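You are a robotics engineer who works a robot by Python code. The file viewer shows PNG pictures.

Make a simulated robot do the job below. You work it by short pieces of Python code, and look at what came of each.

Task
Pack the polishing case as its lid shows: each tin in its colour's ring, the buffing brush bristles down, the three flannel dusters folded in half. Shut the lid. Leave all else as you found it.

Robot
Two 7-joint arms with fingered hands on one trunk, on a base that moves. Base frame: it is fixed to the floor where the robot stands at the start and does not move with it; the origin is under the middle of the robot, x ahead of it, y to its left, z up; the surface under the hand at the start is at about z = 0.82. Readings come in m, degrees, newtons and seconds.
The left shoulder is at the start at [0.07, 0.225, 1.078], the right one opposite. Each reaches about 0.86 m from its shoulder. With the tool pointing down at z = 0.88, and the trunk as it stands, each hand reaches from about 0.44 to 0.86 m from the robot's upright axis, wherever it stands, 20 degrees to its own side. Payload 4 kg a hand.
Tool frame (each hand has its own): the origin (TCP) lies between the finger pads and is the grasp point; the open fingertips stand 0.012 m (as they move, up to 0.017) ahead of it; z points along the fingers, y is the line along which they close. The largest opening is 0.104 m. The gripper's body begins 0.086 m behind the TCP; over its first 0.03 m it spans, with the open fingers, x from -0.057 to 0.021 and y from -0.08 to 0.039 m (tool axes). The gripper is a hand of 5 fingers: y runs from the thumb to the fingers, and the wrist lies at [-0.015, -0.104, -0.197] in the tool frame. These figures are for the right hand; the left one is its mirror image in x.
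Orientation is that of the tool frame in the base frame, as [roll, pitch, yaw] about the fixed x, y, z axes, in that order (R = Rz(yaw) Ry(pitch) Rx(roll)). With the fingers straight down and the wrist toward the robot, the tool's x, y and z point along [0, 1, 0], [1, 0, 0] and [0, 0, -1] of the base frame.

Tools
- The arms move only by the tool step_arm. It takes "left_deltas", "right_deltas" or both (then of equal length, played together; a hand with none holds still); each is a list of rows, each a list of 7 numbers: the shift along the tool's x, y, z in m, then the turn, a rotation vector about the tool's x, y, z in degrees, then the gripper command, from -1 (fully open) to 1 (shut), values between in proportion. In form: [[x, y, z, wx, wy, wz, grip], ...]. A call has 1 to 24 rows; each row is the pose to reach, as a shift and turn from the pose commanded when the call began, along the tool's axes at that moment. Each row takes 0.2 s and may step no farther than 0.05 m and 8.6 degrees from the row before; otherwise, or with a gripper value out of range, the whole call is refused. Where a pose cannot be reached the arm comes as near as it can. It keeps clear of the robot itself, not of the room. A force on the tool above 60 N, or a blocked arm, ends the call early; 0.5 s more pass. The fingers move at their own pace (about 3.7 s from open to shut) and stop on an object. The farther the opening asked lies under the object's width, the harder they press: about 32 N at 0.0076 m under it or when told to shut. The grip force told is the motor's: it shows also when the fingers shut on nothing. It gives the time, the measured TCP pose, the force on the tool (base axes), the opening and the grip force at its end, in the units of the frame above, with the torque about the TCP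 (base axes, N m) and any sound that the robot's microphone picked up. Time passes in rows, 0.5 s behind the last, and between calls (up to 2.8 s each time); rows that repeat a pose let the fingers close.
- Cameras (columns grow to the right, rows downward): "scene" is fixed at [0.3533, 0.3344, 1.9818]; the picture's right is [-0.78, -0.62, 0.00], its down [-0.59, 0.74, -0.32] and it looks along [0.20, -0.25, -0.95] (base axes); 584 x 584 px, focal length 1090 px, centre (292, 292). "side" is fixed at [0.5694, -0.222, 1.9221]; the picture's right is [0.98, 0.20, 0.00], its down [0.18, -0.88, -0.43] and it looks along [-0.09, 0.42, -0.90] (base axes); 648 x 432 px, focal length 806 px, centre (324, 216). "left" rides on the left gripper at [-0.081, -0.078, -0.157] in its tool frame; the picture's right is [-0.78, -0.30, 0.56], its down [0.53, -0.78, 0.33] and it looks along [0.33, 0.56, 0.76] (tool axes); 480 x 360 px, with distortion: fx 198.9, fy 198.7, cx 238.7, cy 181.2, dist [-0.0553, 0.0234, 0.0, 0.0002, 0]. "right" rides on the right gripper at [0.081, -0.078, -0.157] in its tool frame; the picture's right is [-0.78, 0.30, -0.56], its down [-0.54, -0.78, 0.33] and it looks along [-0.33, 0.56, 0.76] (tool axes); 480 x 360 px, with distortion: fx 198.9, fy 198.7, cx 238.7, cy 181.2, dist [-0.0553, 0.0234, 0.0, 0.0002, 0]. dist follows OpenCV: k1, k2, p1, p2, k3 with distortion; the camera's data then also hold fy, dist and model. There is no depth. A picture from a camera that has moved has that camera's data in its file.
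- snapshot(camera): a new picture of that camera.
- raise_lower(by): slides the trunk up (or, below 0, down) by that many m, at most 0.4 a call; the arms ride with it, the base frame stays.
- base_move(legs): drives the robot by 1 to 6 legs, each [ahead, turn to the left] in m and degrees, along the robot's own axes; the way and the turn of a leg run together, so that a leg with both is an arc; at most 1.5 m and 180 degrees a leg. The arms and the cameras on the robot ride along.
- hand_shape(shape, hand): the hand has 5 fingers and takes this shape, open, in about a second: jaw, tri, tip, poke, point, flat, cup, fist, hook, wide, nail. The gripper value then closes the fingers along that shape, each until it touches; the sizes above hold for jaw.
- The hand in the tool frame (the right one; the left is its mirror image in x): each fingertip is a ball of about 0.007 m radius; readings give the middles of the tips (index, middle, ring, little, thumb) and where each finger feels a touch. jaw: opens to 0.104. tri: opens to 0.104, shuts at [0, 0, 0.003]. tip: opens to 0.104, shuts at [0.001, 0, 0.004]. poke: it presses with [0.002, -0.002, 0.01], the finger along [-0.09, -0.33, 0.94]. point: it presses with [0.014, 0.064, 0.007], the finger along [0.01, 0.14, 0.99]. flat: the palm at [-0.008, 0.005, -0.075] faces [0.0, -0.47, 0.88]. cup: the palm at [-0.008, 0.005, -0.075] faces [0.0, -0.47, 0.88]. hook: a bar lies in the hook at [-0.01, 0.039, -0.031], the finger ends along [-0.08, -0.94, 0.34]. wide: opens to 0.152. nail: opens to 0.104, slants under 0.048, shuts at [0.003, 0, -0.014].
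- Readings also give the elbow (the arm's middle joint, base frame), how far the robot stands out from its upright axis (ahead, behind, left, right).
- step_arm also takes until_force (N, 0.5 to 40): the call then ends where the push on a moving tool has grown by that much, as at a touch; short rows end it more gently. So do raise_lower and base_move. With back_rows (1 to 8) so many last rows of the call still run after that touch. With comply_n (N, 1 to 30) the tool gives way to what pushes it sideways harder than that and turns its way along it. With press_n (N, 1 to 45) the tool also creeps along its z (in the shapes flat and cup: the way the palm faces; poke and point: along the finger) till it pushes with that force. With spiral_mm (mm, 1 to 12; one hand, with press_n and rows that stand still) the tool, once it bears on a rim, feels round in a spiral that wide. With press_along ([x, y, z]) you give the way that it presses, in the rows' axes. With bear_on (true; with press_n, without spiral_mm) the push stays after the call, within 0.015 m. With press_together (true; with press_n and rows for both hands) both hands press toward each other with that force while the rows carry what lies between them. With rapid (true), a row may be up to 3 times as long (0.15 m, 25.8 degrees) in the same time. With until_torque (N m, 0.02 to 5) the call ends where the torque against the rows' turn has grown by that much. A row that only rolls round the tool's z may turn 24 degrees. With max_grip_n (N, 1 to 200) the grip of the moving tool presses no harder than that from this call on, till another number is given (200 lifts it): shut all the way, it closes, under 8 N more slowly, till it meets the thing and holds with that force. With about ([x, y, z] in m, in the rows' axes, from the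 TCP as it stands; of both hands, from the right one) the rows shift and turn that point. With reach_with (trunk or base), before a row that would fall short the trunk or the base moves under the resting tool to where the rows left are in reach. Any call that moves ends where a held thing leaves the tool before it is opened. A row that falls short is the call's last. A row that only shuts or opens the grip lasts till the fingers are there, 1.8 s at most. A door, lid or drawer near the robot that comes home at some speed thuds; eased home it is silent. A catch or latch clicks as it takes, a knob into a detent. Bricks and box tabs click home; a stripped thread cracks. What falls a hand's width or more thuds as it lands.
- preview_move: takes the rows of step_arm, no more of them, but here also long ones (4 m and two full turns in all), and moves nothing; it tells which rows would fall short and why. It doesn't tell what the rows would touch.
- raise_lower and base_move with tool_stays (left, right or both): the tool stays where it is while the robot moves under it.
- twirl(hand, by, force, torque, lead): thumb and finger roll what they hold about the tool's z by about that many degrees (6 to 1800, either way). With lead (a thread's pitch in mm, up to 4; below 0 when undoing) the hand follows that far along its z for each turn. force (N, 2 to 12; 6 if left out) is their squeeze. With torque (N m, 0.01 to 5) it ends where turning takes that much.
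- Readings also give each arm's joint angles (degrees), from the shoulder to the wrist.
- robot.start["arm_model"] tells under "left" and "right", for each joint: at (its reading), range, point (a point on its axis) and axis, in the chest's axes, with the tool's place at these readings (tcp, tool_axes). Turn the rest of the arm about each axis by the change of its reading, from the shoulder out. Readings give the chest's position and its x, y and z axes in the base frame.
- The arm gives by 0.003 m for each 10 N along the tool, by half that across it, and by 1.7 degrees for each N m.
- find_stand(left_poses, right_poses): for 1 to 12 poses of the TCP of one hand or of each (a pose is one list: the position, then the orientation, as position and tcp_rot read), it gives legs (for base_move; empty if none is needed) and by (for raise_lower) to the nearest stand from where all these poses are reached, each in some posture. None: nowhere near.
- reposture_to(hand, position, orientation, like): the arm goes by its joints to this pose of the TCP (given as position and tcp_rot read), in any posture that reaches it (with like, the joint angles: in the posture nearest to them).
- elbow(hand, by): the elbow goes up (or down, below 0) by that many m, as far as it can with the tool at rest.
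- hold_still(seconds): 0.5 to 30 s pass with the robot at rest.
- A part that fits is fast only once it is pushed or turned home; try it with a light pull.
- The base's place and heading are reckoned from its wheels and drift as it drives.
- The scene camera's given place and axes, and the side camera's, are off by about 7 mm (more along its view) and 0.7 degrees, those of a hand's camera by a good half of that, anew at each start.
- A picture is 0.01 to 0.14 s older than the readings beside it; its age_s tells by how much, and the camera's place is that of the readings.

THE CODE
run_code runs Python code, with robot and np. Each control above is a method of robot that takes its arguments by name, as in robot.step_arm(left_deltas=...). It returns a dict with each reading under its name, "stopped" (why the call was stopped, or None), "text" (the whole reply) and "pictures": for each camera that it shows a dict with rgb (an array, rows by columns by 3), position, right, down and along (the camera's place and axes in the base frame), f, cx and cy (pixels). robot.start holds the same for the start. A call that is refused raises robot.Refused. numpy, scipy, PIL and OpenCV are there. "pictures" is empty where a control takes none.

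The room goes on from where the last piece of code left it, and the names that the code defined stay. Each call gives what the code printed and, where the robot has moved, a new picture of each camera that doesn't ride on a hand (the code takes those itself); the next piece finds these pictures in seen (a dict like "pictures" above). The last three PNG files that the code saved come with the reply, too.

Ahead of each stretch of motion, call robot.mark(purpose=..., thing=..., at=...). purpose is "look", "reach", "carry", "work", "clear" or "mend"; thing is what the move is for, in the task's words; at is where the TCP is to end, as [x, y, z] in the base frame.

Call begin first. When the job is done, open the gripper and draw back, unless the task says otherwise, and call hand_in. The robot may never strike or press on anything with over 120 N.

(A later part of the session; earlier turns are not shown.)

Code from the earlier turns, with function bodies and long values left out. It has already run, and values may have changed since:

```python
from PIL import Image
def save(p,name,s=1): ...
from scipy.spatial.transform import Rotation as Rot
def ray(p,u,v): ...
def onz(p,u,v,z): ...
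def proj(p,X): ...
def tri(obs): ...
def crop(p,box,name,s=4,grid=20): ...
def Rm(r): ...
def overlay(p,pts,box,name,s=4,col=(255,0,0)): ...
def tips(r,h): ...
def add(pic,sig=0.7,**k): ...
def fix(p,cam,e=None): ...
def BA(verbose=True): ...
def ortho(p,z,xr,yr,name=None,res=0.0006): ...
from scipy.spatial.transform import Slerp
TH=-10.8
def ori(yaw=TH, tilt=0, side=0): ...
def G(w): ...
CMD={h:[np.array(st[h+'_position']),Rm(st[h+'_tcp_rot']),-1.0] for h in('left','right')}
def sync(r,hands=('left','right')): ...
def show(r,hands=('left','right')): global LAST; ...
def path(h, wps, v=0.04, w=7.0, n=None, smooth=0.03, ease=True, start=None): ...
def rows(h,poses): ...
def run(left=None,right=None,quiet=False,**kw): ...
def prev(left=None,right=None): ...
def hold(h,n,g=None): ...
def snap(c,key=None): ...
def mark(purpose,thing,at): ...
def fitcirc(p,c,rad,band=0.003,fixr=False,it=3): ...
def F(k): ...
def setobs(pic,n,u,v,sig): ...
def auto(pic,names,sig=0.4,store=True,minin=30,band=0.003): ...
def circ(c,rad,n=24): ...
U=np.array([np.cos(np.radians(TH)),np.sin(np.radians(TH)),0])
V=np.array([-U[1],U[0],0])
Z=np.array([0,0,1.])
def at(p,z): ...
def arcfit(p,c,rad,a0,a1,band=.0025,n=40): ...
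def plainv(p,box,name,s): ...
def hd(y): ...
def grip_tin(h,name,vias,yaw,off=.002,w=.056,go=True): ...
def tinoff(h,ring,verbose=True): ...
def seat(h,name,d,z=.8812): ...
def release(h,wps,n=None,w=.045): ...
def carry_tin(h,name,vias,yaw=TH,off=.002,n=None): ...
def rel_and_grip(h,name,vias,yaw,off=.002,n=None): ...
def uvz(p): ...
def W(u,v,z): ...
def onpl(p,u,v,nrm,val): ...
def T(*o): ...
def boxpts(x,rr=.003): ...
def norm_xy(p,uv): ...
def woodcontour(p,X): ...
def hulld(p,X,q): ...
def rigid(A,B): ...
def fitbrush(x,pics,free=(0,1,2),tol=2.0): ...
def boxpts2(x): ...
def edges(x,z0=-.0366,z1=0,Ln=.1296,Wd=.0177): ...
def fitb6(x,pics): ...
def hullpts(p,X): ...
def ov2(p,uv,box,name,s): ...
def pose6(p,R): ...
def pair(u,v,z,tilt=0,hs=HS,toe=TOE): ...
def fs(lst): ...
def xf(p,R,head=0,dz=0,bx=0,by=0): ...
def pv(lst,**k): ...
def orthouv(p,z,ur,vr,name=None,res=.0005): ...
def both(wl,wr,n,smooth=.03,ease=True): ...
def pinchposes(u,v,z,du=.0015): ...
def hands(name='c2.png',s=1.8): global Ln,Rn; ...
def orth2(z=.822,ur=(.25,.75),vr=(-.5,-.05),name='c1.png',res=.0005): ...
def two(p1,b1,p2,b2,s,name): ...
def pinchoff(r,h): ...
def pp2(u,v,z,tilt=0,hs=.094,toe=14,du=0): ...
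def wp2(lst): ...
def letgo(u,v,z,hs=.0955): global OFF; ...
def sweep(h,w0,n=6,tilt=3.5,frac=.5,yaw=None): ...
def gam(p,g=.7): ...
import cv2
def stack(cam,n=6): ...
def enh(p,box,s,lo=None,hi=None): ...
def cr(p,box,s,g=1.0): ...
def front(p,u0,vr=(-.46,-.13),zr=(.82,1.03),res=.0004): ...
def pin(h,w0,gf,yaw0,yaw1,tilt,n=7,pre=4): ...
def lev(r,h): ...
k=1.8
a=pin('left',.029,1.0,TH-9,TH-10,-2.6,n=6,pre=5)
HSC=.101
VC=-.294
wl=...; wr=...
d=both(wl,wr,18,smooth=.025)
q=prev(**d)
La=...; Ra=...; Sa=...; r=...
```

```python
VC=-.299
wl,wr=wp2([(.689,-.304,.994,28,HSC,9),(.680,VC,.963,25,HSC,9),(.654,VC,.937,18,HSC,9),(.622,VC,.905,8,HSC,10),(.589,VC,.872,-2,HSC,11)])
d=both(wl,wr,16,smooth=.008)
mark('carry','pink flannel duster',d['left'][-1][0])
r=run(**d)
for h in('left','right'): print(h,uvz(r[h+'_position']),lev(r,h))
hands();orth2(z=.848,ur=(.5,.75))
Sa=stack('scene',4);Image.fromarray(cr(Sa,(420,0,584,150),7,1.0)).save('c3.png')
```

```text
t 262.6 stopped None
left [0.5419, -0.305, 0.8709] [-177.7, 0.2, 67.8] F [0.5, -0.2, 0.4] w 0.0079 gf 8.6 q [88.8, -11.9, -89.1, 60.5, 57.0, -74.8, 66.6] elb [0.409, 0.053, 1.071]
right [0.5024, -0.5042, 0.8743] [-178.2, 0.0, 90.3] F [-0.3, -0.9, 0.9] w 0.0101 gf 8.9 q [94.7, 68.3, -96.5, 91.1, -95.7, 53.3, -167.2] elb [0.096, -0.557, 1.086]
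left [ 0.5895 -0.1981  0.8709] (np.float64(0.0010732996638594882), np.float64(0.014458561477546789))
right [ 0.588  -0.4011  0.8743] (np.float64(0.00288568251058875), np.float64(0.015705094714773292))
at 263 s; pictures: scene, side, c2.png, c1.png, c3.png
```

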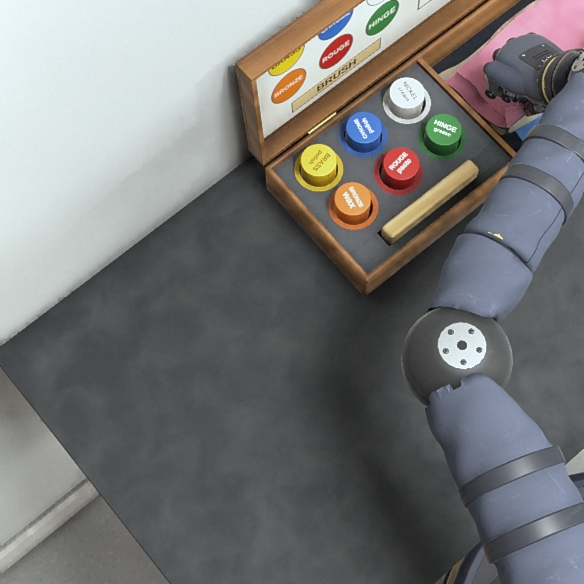

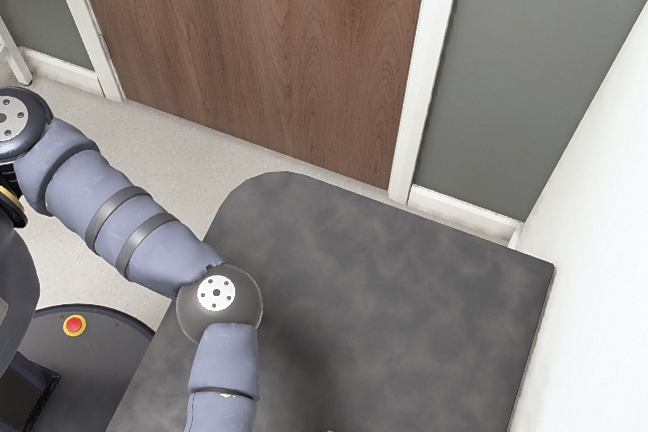

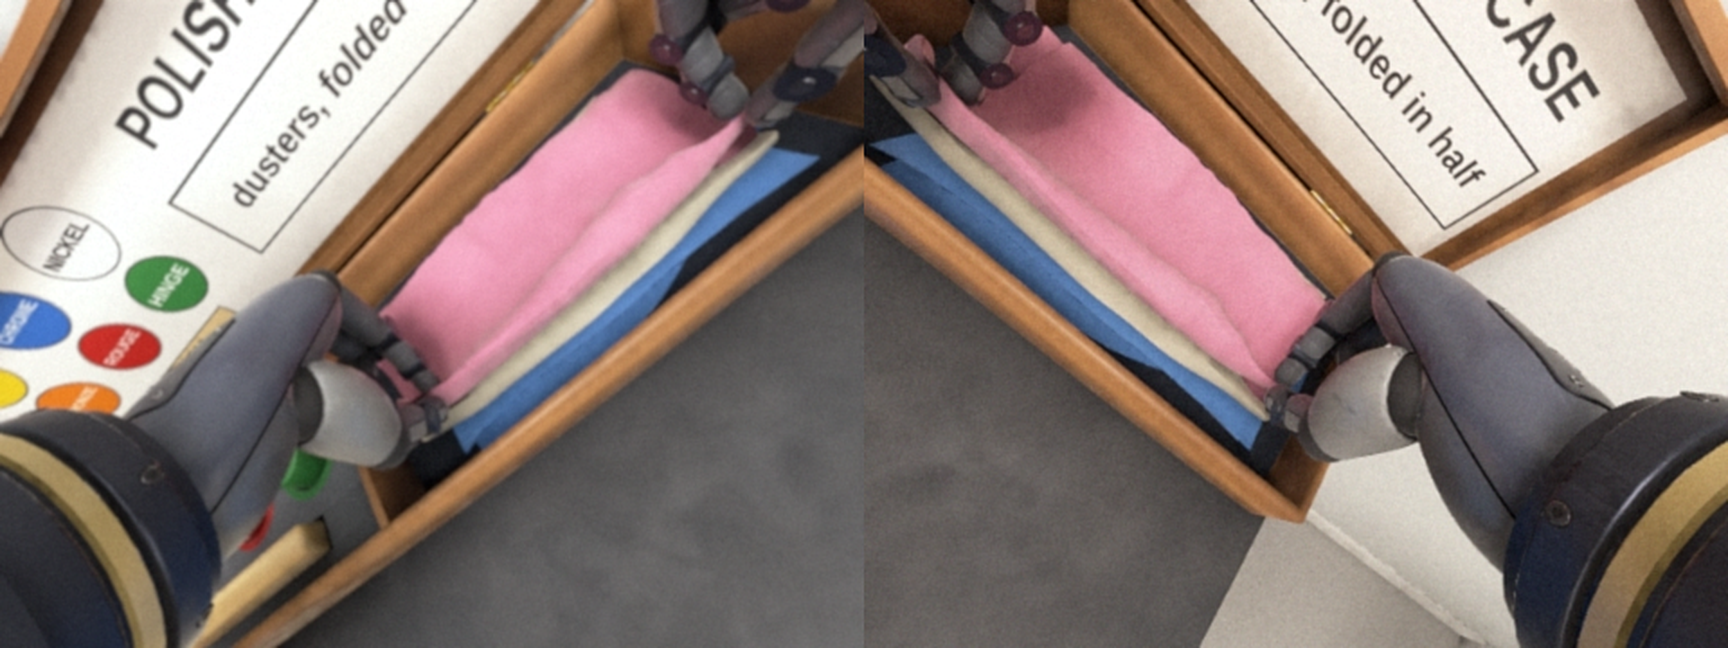

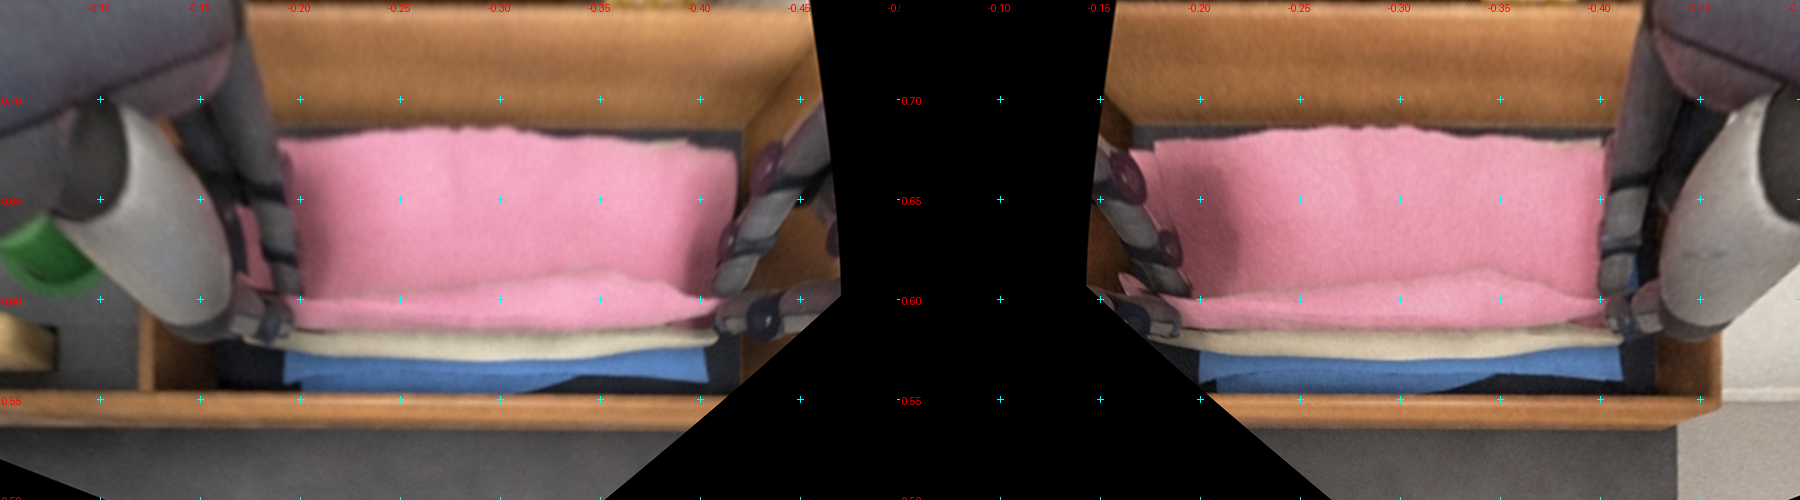

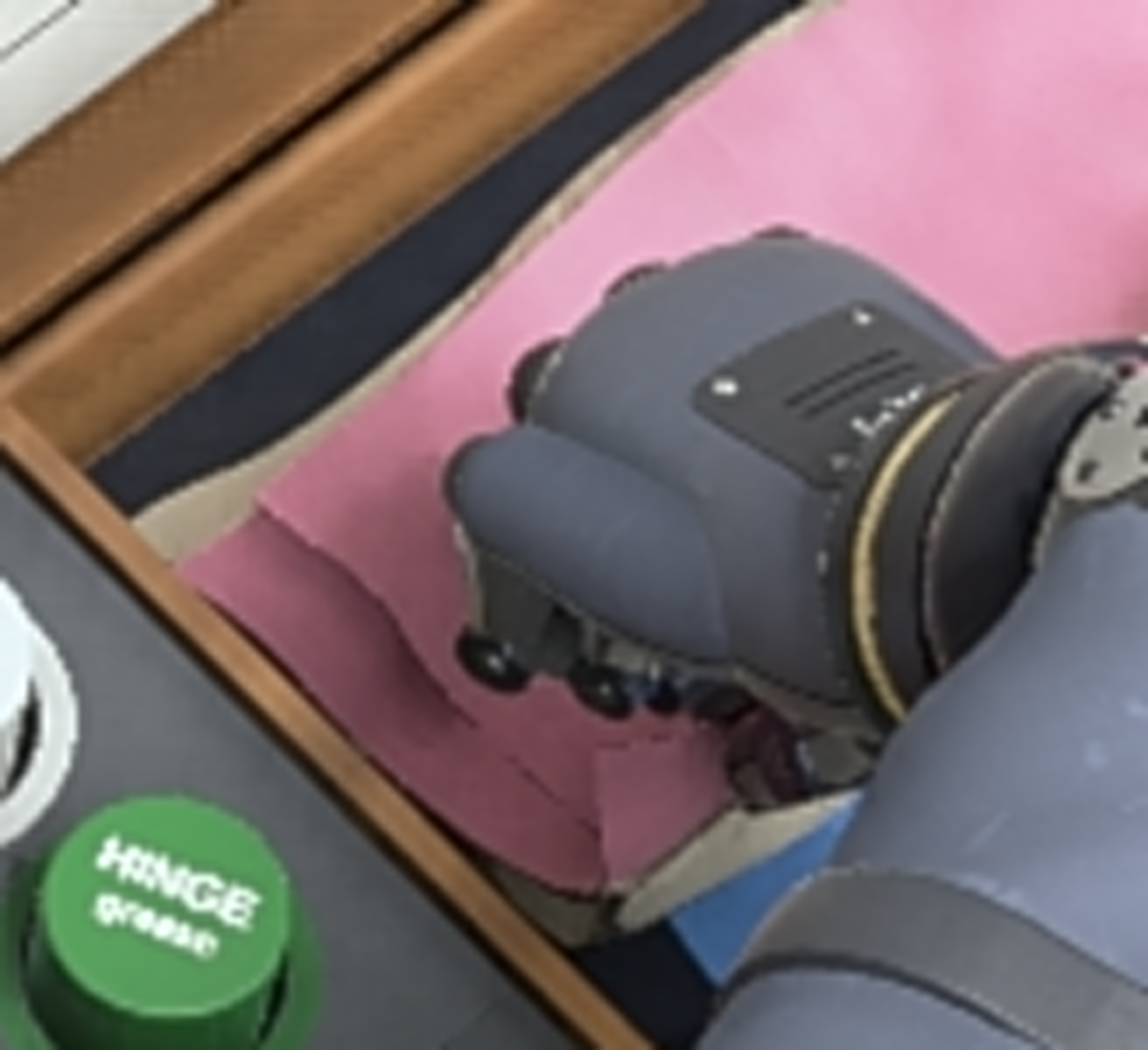

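```python
wl,wr=wp2([(.571,VC,.871,-7,HSC,11)])
d=both(wl,wr,4)
out={}
(pl,Rl),(pr,Rr)=pair(.545,-.265,.955,tilt=0,hs=.105,toe=10)
for h,pe,Re,w in(('left',pl,Rl,.03),('right',pr,Rr,.03)):
    p,R,g=d[h][-1]
    a=path(h,[(p+.003*U+.004*Z,R,G(.024))],n=4,ease=False,start=d[h][-1])
    b=path(h,[(p+.003*U+.045*Z,R,G(.028)),(pe,Re,G(w))],n=7,smooth=.02,start=a[-1])
    out[h]=a+b
q=prev(**{h:d[h]+out[h] for h in d})
if 'every row is in reach' in q['text']:
    mark('carry','pink flannel duster',d['left'][-1][0])
    r=run(**d)
    if not r['stopped']:
        mark('clear','pink flannel duster',pl)
        r=run(**out)
    hands();orth2(z=.85,ur=(.5,.75))
```

```text
every row is in reach
left fingertips at the last pose, as now bent (base frame): [[0.51, -0.264, 0.949], [0.507, -0.25, 1.011], [0.51, -0.234, 1.018], [0.514, -0.223, 1.022], [0.497, -0.257, 0.95]]
right fingertips at the last pose, as now bent (base frame): [[0.475, -0.465, 0.952], [0.464, -0.473, 1.014], [0.461, -0.49, 1.02], [0.46, -0.502, 1.026], [0.46, -0.465, 0.954]]
t 263.8 stopped None
left [0.5246, -0.3016, 0.8701] [-172.9, 0.2, 67.9] F [0.9, -1.0, 0.1] w 0.0079 gf 8.6 q [88.6, -12.6, -87.4, 59.8, 60.6, -78.1, 64.8] elb [0.407, 0.049, 1.07]
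right [0.4858, -0.5013, 0.8735] [-173.2, 0.0, 90.3] F [-0.5, 0.7, 0.3] w 0.0101 gf 9.0 q [95.7, 68.0, -96.6, 91.3, -94.2, 58.9, -167.5] elb [0.097, -0.556, 1.089]
t 266.4 stopped None
left [0.5052, -0.2601, 0.9524] [-180.0, 0.3, 68.9] F [1.6, 0.8, 0.2] w 0.0305 gf 0.0 q [98.9, -2.7, -87.6, 80.6, 62.8, -83.4, 75.9] elb [0.4251, 0.103, 1.129]
right [0.4664, -0.4665, 0.9552] [179.7, 0.0, 89.3] F [-1.2, 0.5, -1.0] w 0.0312 gf 0.1 q [102.5, 73.3, -91.6, 104.2, -97.2, 64.1, -158.1] elb [0.065, -0.561, 1.101]
at 266 s; pictures: scene, side, c2.png, c1.png
```

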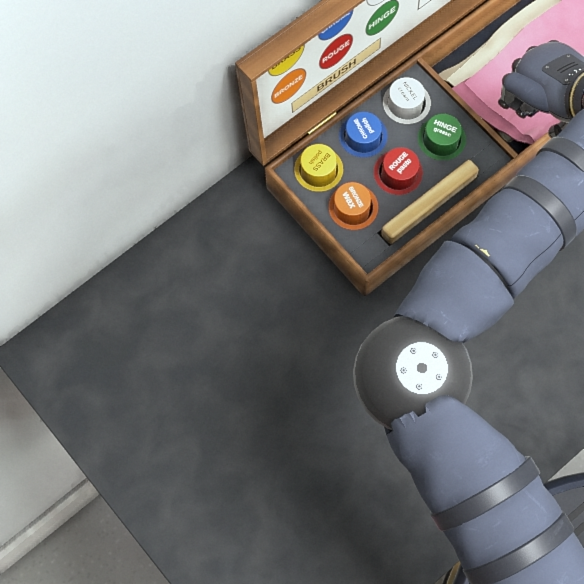

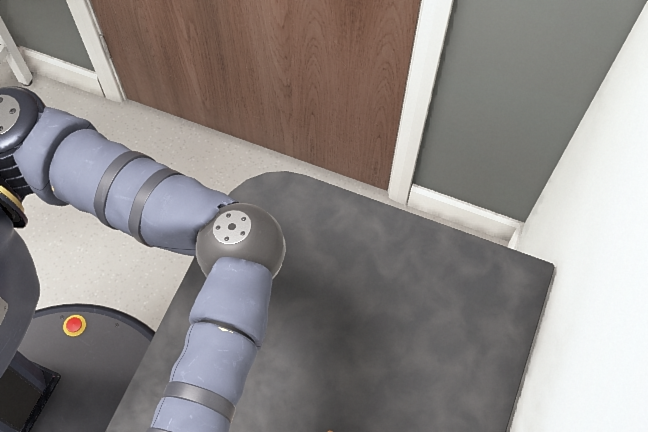

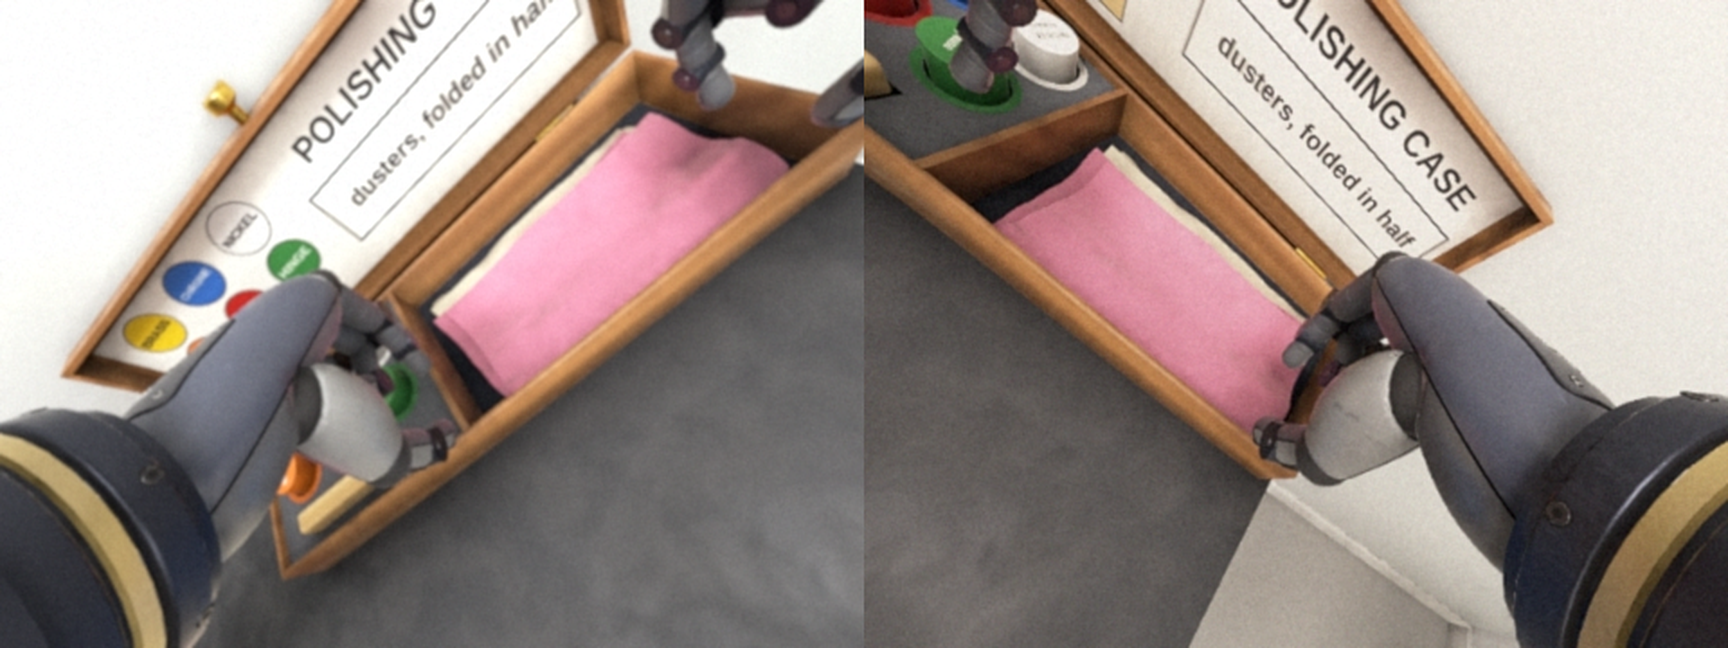

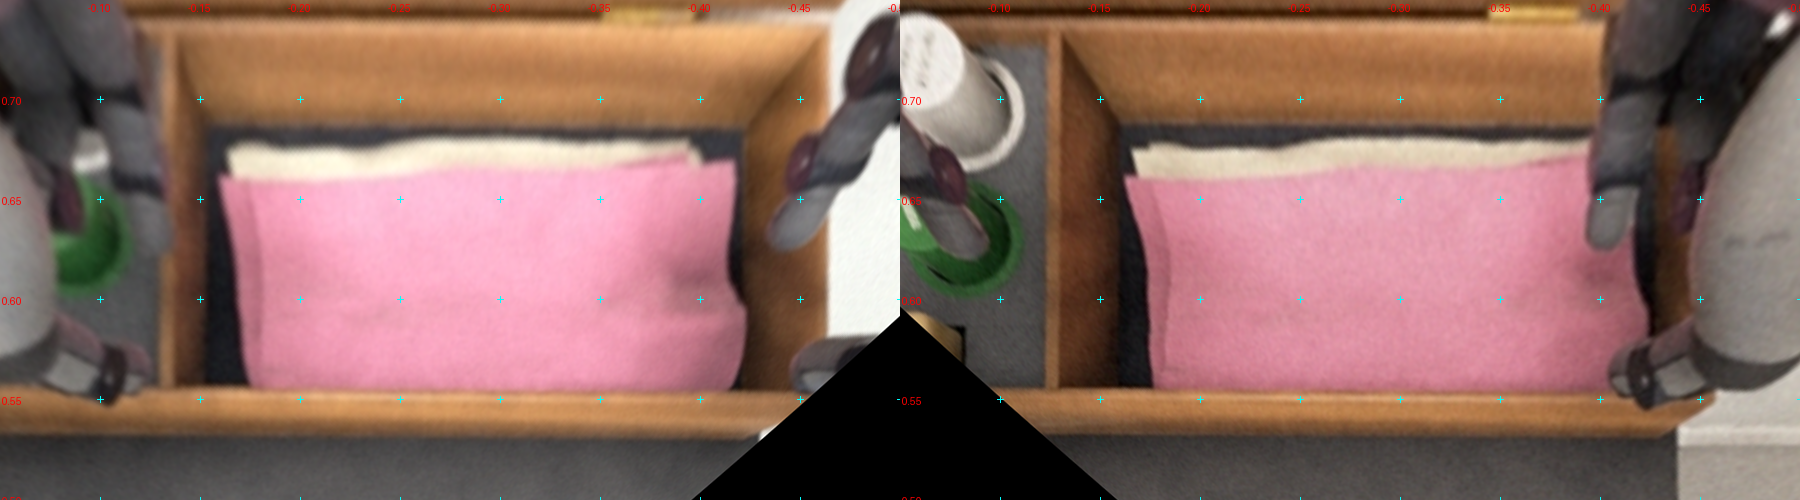

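```python
La=stack('left',8);Ra=stack('right',4)
def camat(p,h,pos,rot):
    R0=Rm(r[h+'_tcp_rot']);p0=np.array(r[h+'_position']);R1=Rm(rot);M=R1@R0.T
    q=dict(p);q['position']=np.array(pos)+M@(p['position']-p0)
    for k_ in('right','down','along'):q[k_]=M@p[k_]
    return q
c1=camat(Ra,'right',[0.3978,-0.2067,0.9705],[179.9,0.2,92.2]);c2=camat(La,'left',[0.3875,-0.2263,0.8435],[158.9,-0.1,69.0]);c3=camat(Ra,'right',[0.4276,0.0529,0.9842],[-179.9,0.1,89.4])
X,e=tri([(La,218/k-.2,97/k-.2),(c1,(1551-864)/k-.2,147/k-.2),(c2,243/k-.2,47/k-.2),(c3,(1652-864)/k-.2,316/k-.2)]);print('knob head',uvz(X),e);KH=X
Image.fromarray(cr(La,(95,25,165,95),12,1.3)).save('c1.png')
Sa=stack('scene',4);Image.fromarray(cr(Sa,(220,0,420,200),5,.8)).save('c2.png')
Image.fromarray(np.hstack([cr(La,(270,0,390,100),7,1),cr(Ra,(210,100,330,200),7,1)])).save('c3.png')
print(np.linalg.norm(KH-La['position']))
```

```text
knob head [ 0.744  -0.1821  1.068 ] [0.0008, 0.0004, 0.0015, 0.0016]
0.299943269451405
at 266 s; pictures: c1.png, c2.png, c3.png
```

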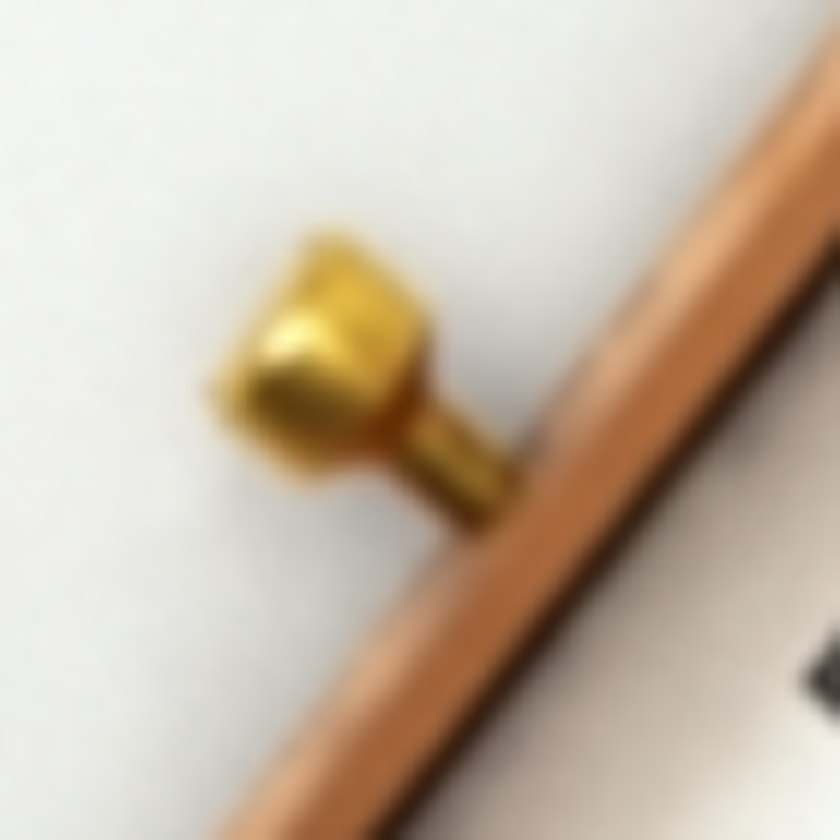

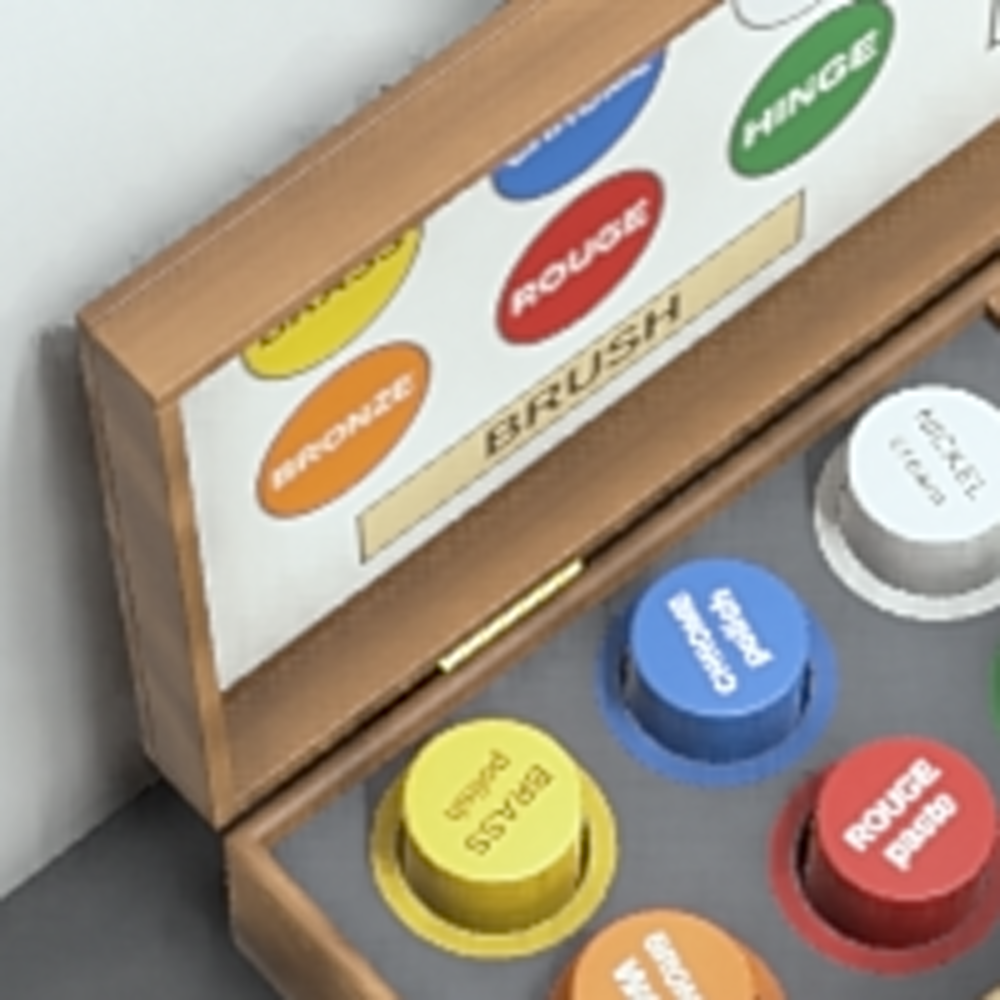

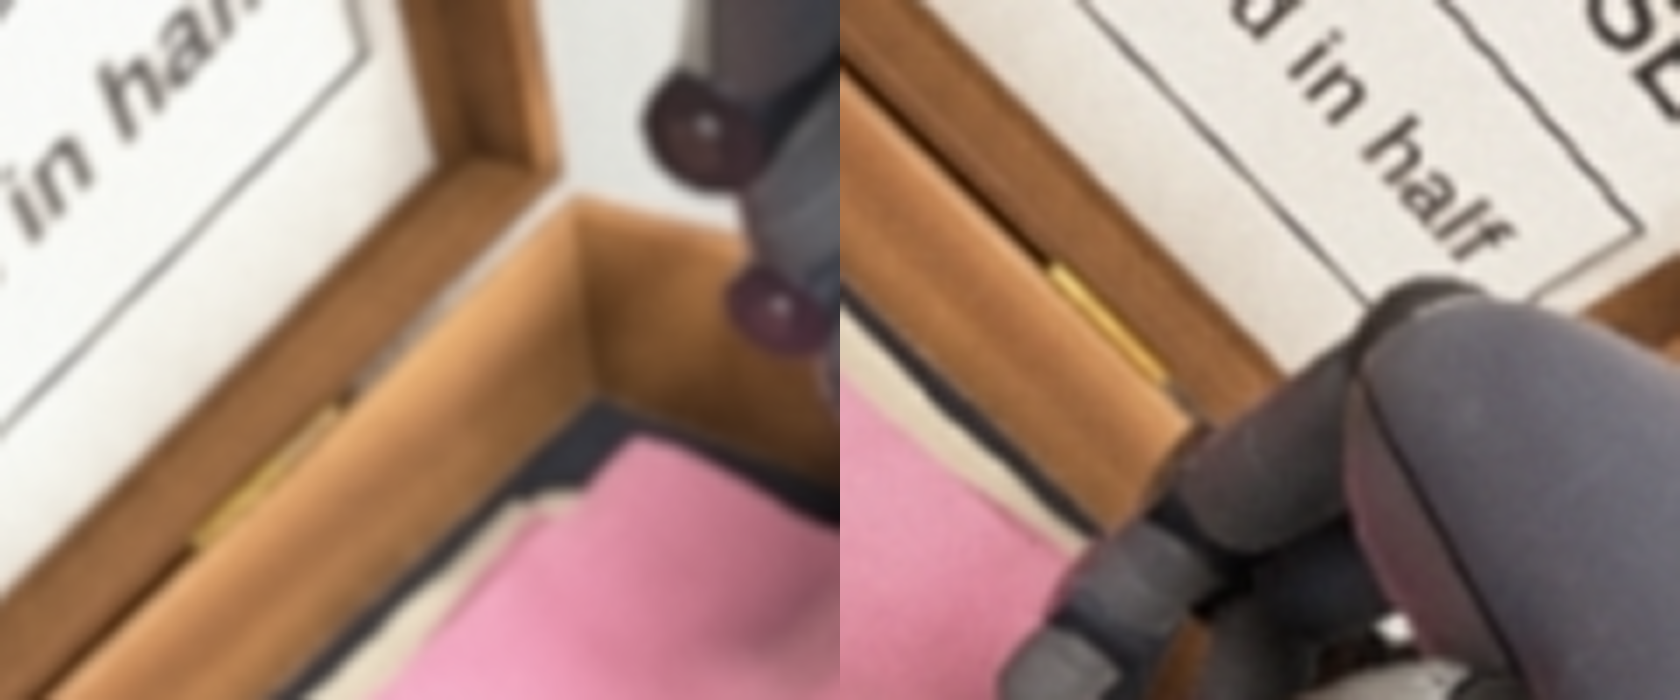

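```python
for z in(.869,.872,.875):
    print(z,'hingeL',uvz(onz(Sa,220+443/5,665/5,z)),uvz(onz(Sa,220+582/5,566/5,z)),'hingeR',uvz(onz(La,270+200/7,542/7,z)),uvz(onz(La,270+335/7,408/7,z)),uvz(onz(Ra,210+(1055-840)/7,100+266/7,z)),uvz(onz(Ra,210+(1165-840)/7,100+382/7,z)))
X,e=tri([(Sa,220+160/5,407/5),(La,61/k,377/k)]);print('lid top front-left',uvz(X),e)
print('lid top back-left',uvz(onz(Sa,220+78/5,320/5,X[2]-.002)))
X,e=tri([(Ra,(1553-864)/k,222/k),(c2,553/k,31/k)]);print(uvz(onpl(Ra,(1553-864)/k,222/k,W(.729,0,0),U)) if False else '')
print('case corner back-left',uvz(onz(Sa,220+225/5,835/5,.871)),'front-left',uvz(onz(Sa,367,281,.871)))
im=np.ascontiguousarray(cr(La,(95,25,165,95),12,1.3))
ax=np.cos(np.radians(3))*Z+np.sin(np.radians(3))*U;e2=np.cross(V,ax)
for s_,rad in((-.005,.009),(.005,.009),(-.019,.004)):
    P=np.array([KH+s_*ax+rad*(np.cos(t)*V+np.sin(t)*e2) for t in np.linspace(0,6.283,40)])
    q=(proj(La,P)-[95,25]+.5)*12
    cv2.polylines(im,[q.astype(np.int32)],True,(255,0,0),1)
Image.fromarray(im).save('c1.png')
```

```text
0.869 hingeL [0.7218 0.0146 0.869 ] [ 0.7206 -0.0259  0.869 ] hingeR [ 0.7215 -0.3438  0.869 ] [ 0.722  -0.3849  0.869 ] [ 0.724  -0.3421  0.869 ] [ 0.722  -0.3832  0.869 ]
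0.872 hingeL [0.7207 0.0157 0.872 ] [ 0.7194 -0.0248  0.872 ] hingeR [ 0.7182 -0.3424  0.872 ] [ 0.7186 -0.3831  0.872 ] [ 0.7206 -0.3417  0.872 ] [ 0.7187 -0.3823  0.872 ]
0.875 hingeL [0.7195 0.0167 0.875 ] [ 0.7182 -0.0237  0.875 ] hingeR [ 0.7148 -0.3411  0.875 ] [ 0.7153 -0.3812  0.875 ] [ 0.7173 -0.3413  0.875 ] [ 0.7154 -0.3814  0.875 ]
lid top front-left [0.7298 0.0817 1.0483] [0.0001, 0.0001]
lid top back-left [0.7561 0.081  1.0463]

case corner back-left [0.7202 0.0801 0.871 ] front-left [0.5445 0.0824 0.871 ]
at 266 s; pictures: c1.png
```

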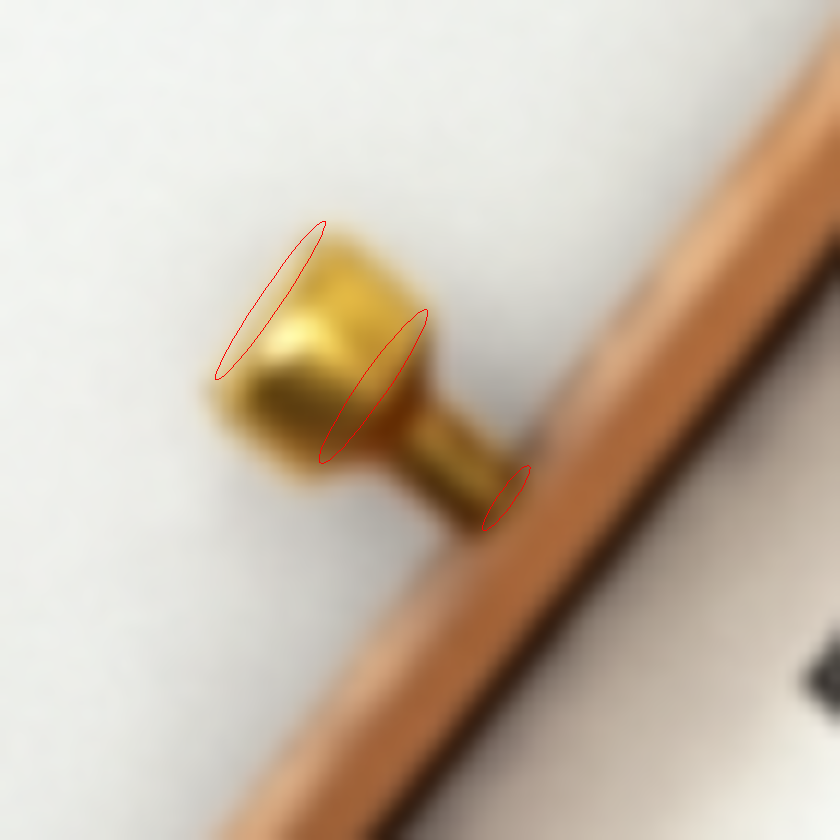

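```python
def RK(tau):
    t=np.radians(tau);z=np.sin(t)*U-np.cos(t)*Z;y=-V;return np.stack([np.cross(y,z),y,z],1)
HG=W(.720,-.1812,.871)
def KP(th): 
    t=np.radians(th);return HG+.197*(-np.cos(t)*U+np.sin(t)*Z)+.013*(np.sin(t)*U+np.cos(t)*Z)
def kpose(th,off=np.array([0,0,.003])):
    R=RK(48+(93.2-th)/93.2*15);return KP(th)-R@off,R
pg,Rg=kpose(93.2);print(uvz(KP(93.2)),uvz(KP(0)))
Rmid=Slerp([0,1],Rot.from_matrix([CMD['left'][1],Rg]))([.6]).as_matrix()[0]
a=path('left',[(W(.60,-.172,1.06),Rmid,G(.044)),(pg-.06*Rg[:,2],Rg,None),(pg,Rg,None)],n=20,smooth=.025)
b=path('right',[(W(.42,-.41,1.0),ori(TH+10,5),None)],n=10)
print(max(np.degrees((Rot.from_matrix(a[i][1]).inv()*Rot.from_matrix(a[i+1][1])).magnitude()) for i in range(19)))
q=prev(left=a,right=b)
arc=[(*kpose(th),1) for th in np.linspace(93.2,0,10)]
q=prev(left=a[1::2]+arc,right=b[1::2])
```

```text
[ 0.744  -0.1812  1.067 ] [ 0.523  -0.1812  0.884 ]
6.778363024499047
every row is in reach
left fingertips at the last pose, as now bent (base frame): [[0.694, -0.339, 1.063], [0.668, -0.308, 1.104], [0.672, -0.306, 1.122], [0.676, -0.306, 1.134], [0.702, -0.295, 1.063]]
right fingertips at the last pose, as now bent (base frame): [[0.358, -0.482, 0.998], [0.327, -0.49, 1.046], [0.323, -0.506, 1.055], [0.322, -0.518, 1.061], [0.313, -0.481, 0.995]]
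every row is in reach
left fingertips at the last pose, as now bent (base frame): [[0.476, -0.297, 0.881], [0.441, -0.265, 0.912], [0.44, -0.261, 0.931], [0.441, -0.261, 0.944], [0.484, -0.254, 0.881]]
right fingertips at the last pose, as now bent (base frame): [[0.358, -0.482, 0.998], [0.327, -0.49, 1.046], [0.323, -0.506, 1.055], [0.322, -0.518, 1.061], [0.313, -0.481, 0.995]]
at 266 s; pictures: scene, side
```

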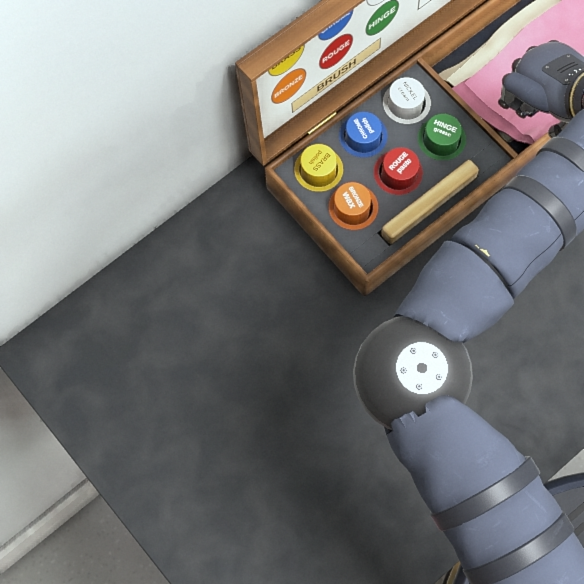

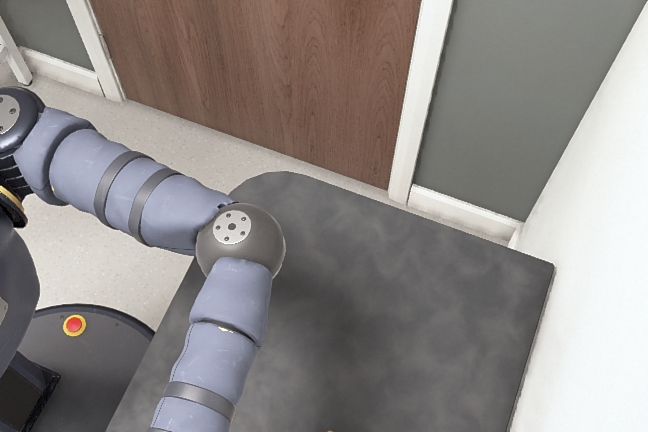

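```python
mark('reach','lid of the polishing case',pg)
r=run(left=a,right=b)
R=Rm(r['left_tcp_rot']);print([uvz(np.array(r['left_position'])+R@np.array(r['left_fingertips'][i])) for i in(0,4)])
hands()
La=stack('left',4)
im=np.ascontiguousarray(cr(La,(180,150,300,270),7,1.2))
KH=KP(93.2)
for s_,rad in((-.005,.010),(.005,.010),(-.019,.004)):
    P=np.array([KH+s_*ax+rad*(np.cos(t)*V+np.sin(t)*e2) for t in np.linspace(0,6.283,40)])
    cv2.polylines(im,[((proj(La,P)-[180,150]+.5)*7).astype(np.int32)],True,(255,0,0),1)
Image.fromarray(im).save('c1.png')
```

```text
t 270.9 stopped None
left [0.6946, -0.3184, 1.0655] [179.7, -47.7, -10.7] F [2.0, 0.4, -0.6] w 0.0437 gf 0.0 q [101.3, -11.5, -81.9, 33.6, 89.5, -44.7, -59.0] elb [0.404, 0.057, 1.142]
right [0.3358, -0.4818, 0.9996] [174.9, 0.3, 89.2] F [-1.0, 1.1, -0.6] w 0.0312 gf 0.0 q [107.0, 97.3, -83.1, 123.0, -90.4, 70.4, -163.7] elb [-0.069, -0.553, 1.073]
[array([ 0.7451, -0.2115,  1.0624]), array([ 0.7437, -0.153 ,  1.0634])]
at 271 s; pictures: scene, side, c2.png, c1.png
```

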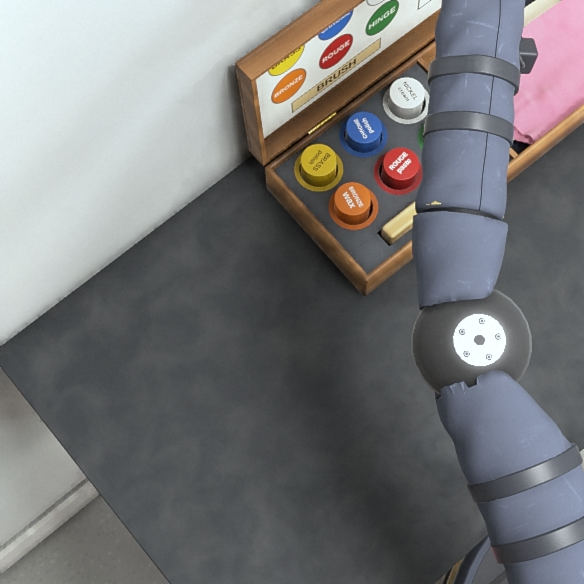

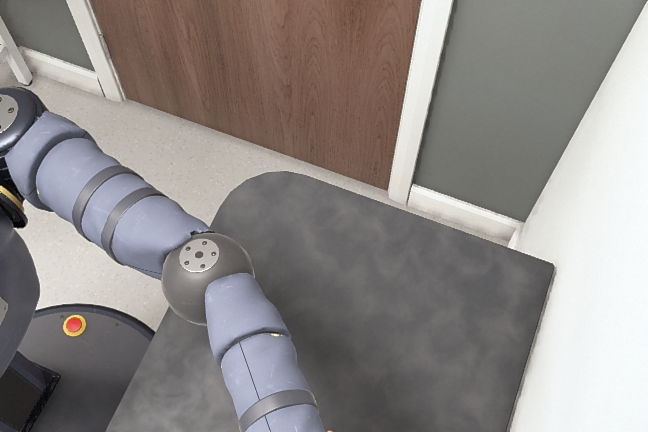

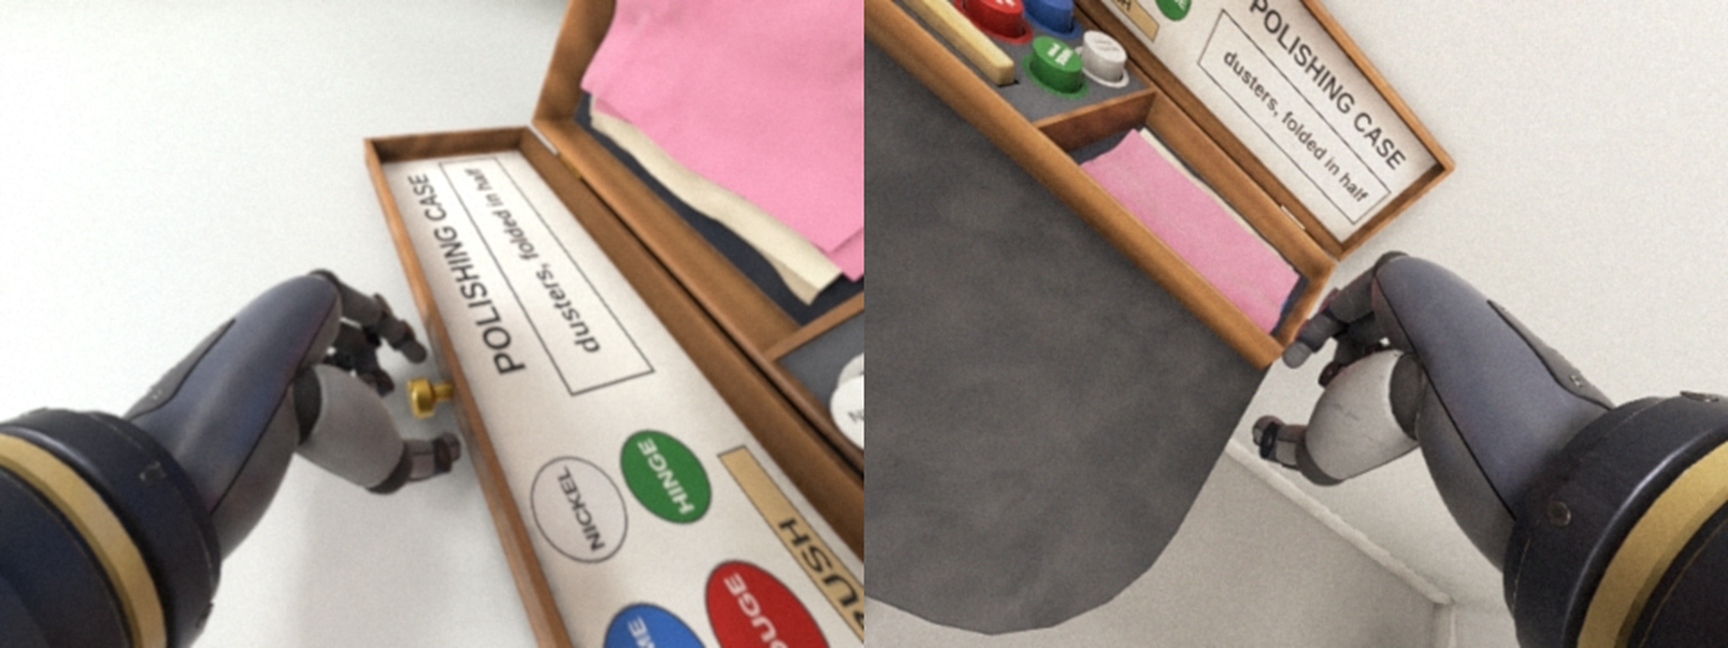

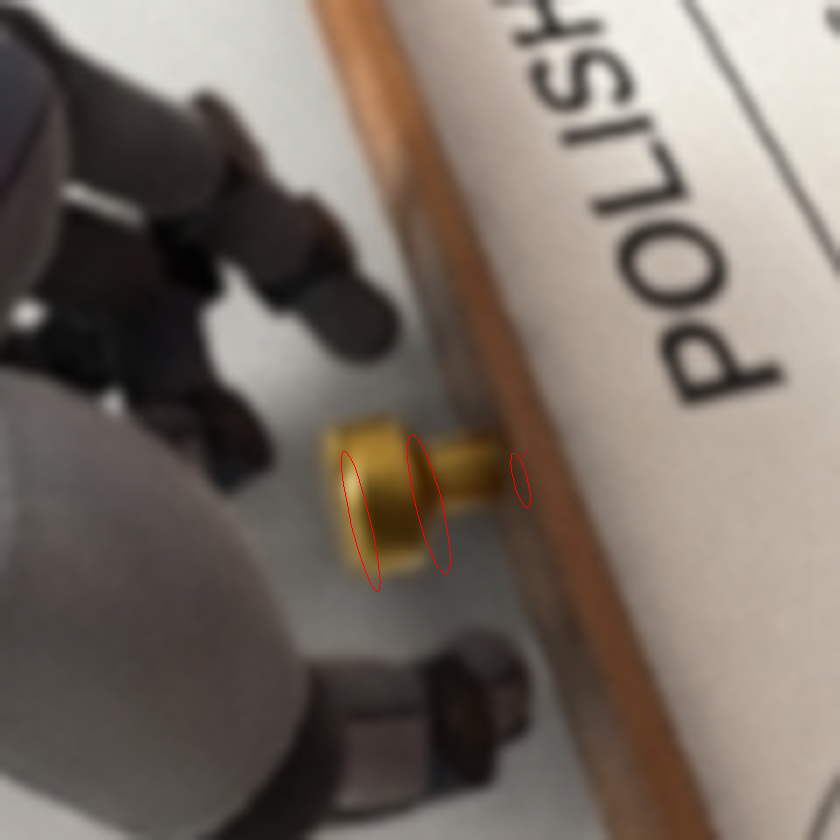

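```python
px=(180+380/7-.5,150+494/7-.5)
c0=camat(La,'left',[0.5052,-0.2601,0.9524],[-180.0,0.3,68.9])
c2=camat(La,'left',[0.3875,-0.2263,0.8435],[158.9,-0.1,69.0])
o0=(c0,95+325/12-.5,25+352/12-.5)
for obs in([(La,*px),o0],[(La,*px),(La,*px),o0,(c1,(1551-864)/k-.2,147/k-.2),(c2,243/k-.2,47/k-.2),(c3,(1652-864)/k-.2,316/k-.2)]):
    X,e=tri(obs);print(uvz(X),e)
print(uvz(CMD['left'][0]),uvz(r['left_position']))
im=np.ascontiguousarray(cr(La,(180,150,300,270),7,1.2))
for i in(0,4):
    q=(proj(La,np.array(r['left_position'])+R@np.array(r['left_fingertips'][i]))[0]-[180,150]+.5)*7
    cv2.circle(im,tuple(q.astype(int)),3,(0,255,0),-1)
Image.fromarray(im).save('c1.png')
```

```text
[ 0.7394 -0.1824  1.0687] [0.0005, 0.0005]
[ 0.7429 -0.1825  1.068 ] [0.0014, 0.0014, 0.0009, 0.0004, 0.0006, 0.0023]
[ 0.7417 -0.1812  1.069 ] [ 0.742  -0.1826  1.0655]
at 271 s; pictures: c1.png
```

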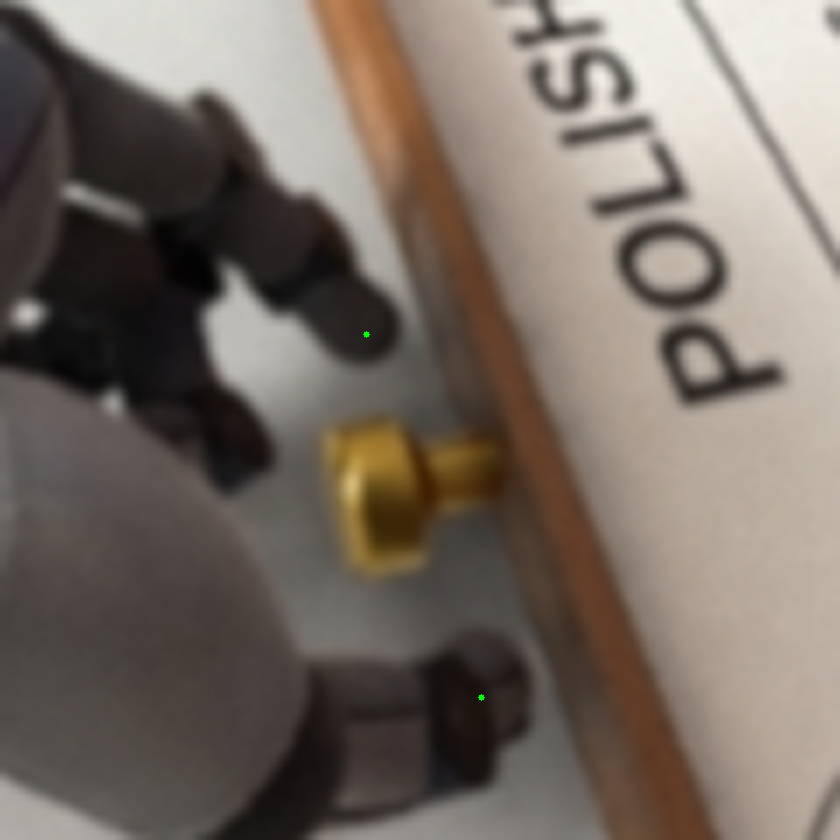

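```python
c=CMD['left'][0]+.0042*Z-.0016*U
a=[(c,Rg,G(.036))]*2+[(c,Rg,1.0)]*5
mark('work','lid of the polishing case',c)
r=run(left=a,max_grip_n=16)
R=Rm(r['left_tcp_rot']);T=[uvz(np.array(r['left_position'])+R@np.array(r['left_fingertips'][i])) for i in(0,4)];print(T,r['left_fingertips'])
La=stack('left',3);Image.fromarray(cr(La,(180,150,300,270),7,1.2)).save('c1.png')
```

```text
off target {'left': array([ 0.0009, -0.0012, -0.0039])}
t 273.3 stopped None
left [0.694, -0.3179, 1.0693] [179.7, -47.8, -10.7] F [2.7, -0.1, 0.5] w 0.0163 gf 15.5 q [101.6, -11.4, -81.7, 33.5, 89.6, -45.1, -59.0] elb [0.403, 0.057, 1.144]
  > left_touch: [[0.0002, 0.0105, 0.0037], -, -, -, [-0.0013, -0.0107, 0.002]]
[array([ 0.7441, -0.1966,  1.0667]), array([ 0.7432, -0.167 ,  1.0676])] [[0.0, 0.0144, 0.0039], [0.0078, -0.0032, -0.0559], [0.0243, -0.0066, -0.0631], [0.036, -0.0065, -0.0678], [0.0001, -0.0152, 0.0025]]
at 273 s; pictures: scene, side, c1.png
```

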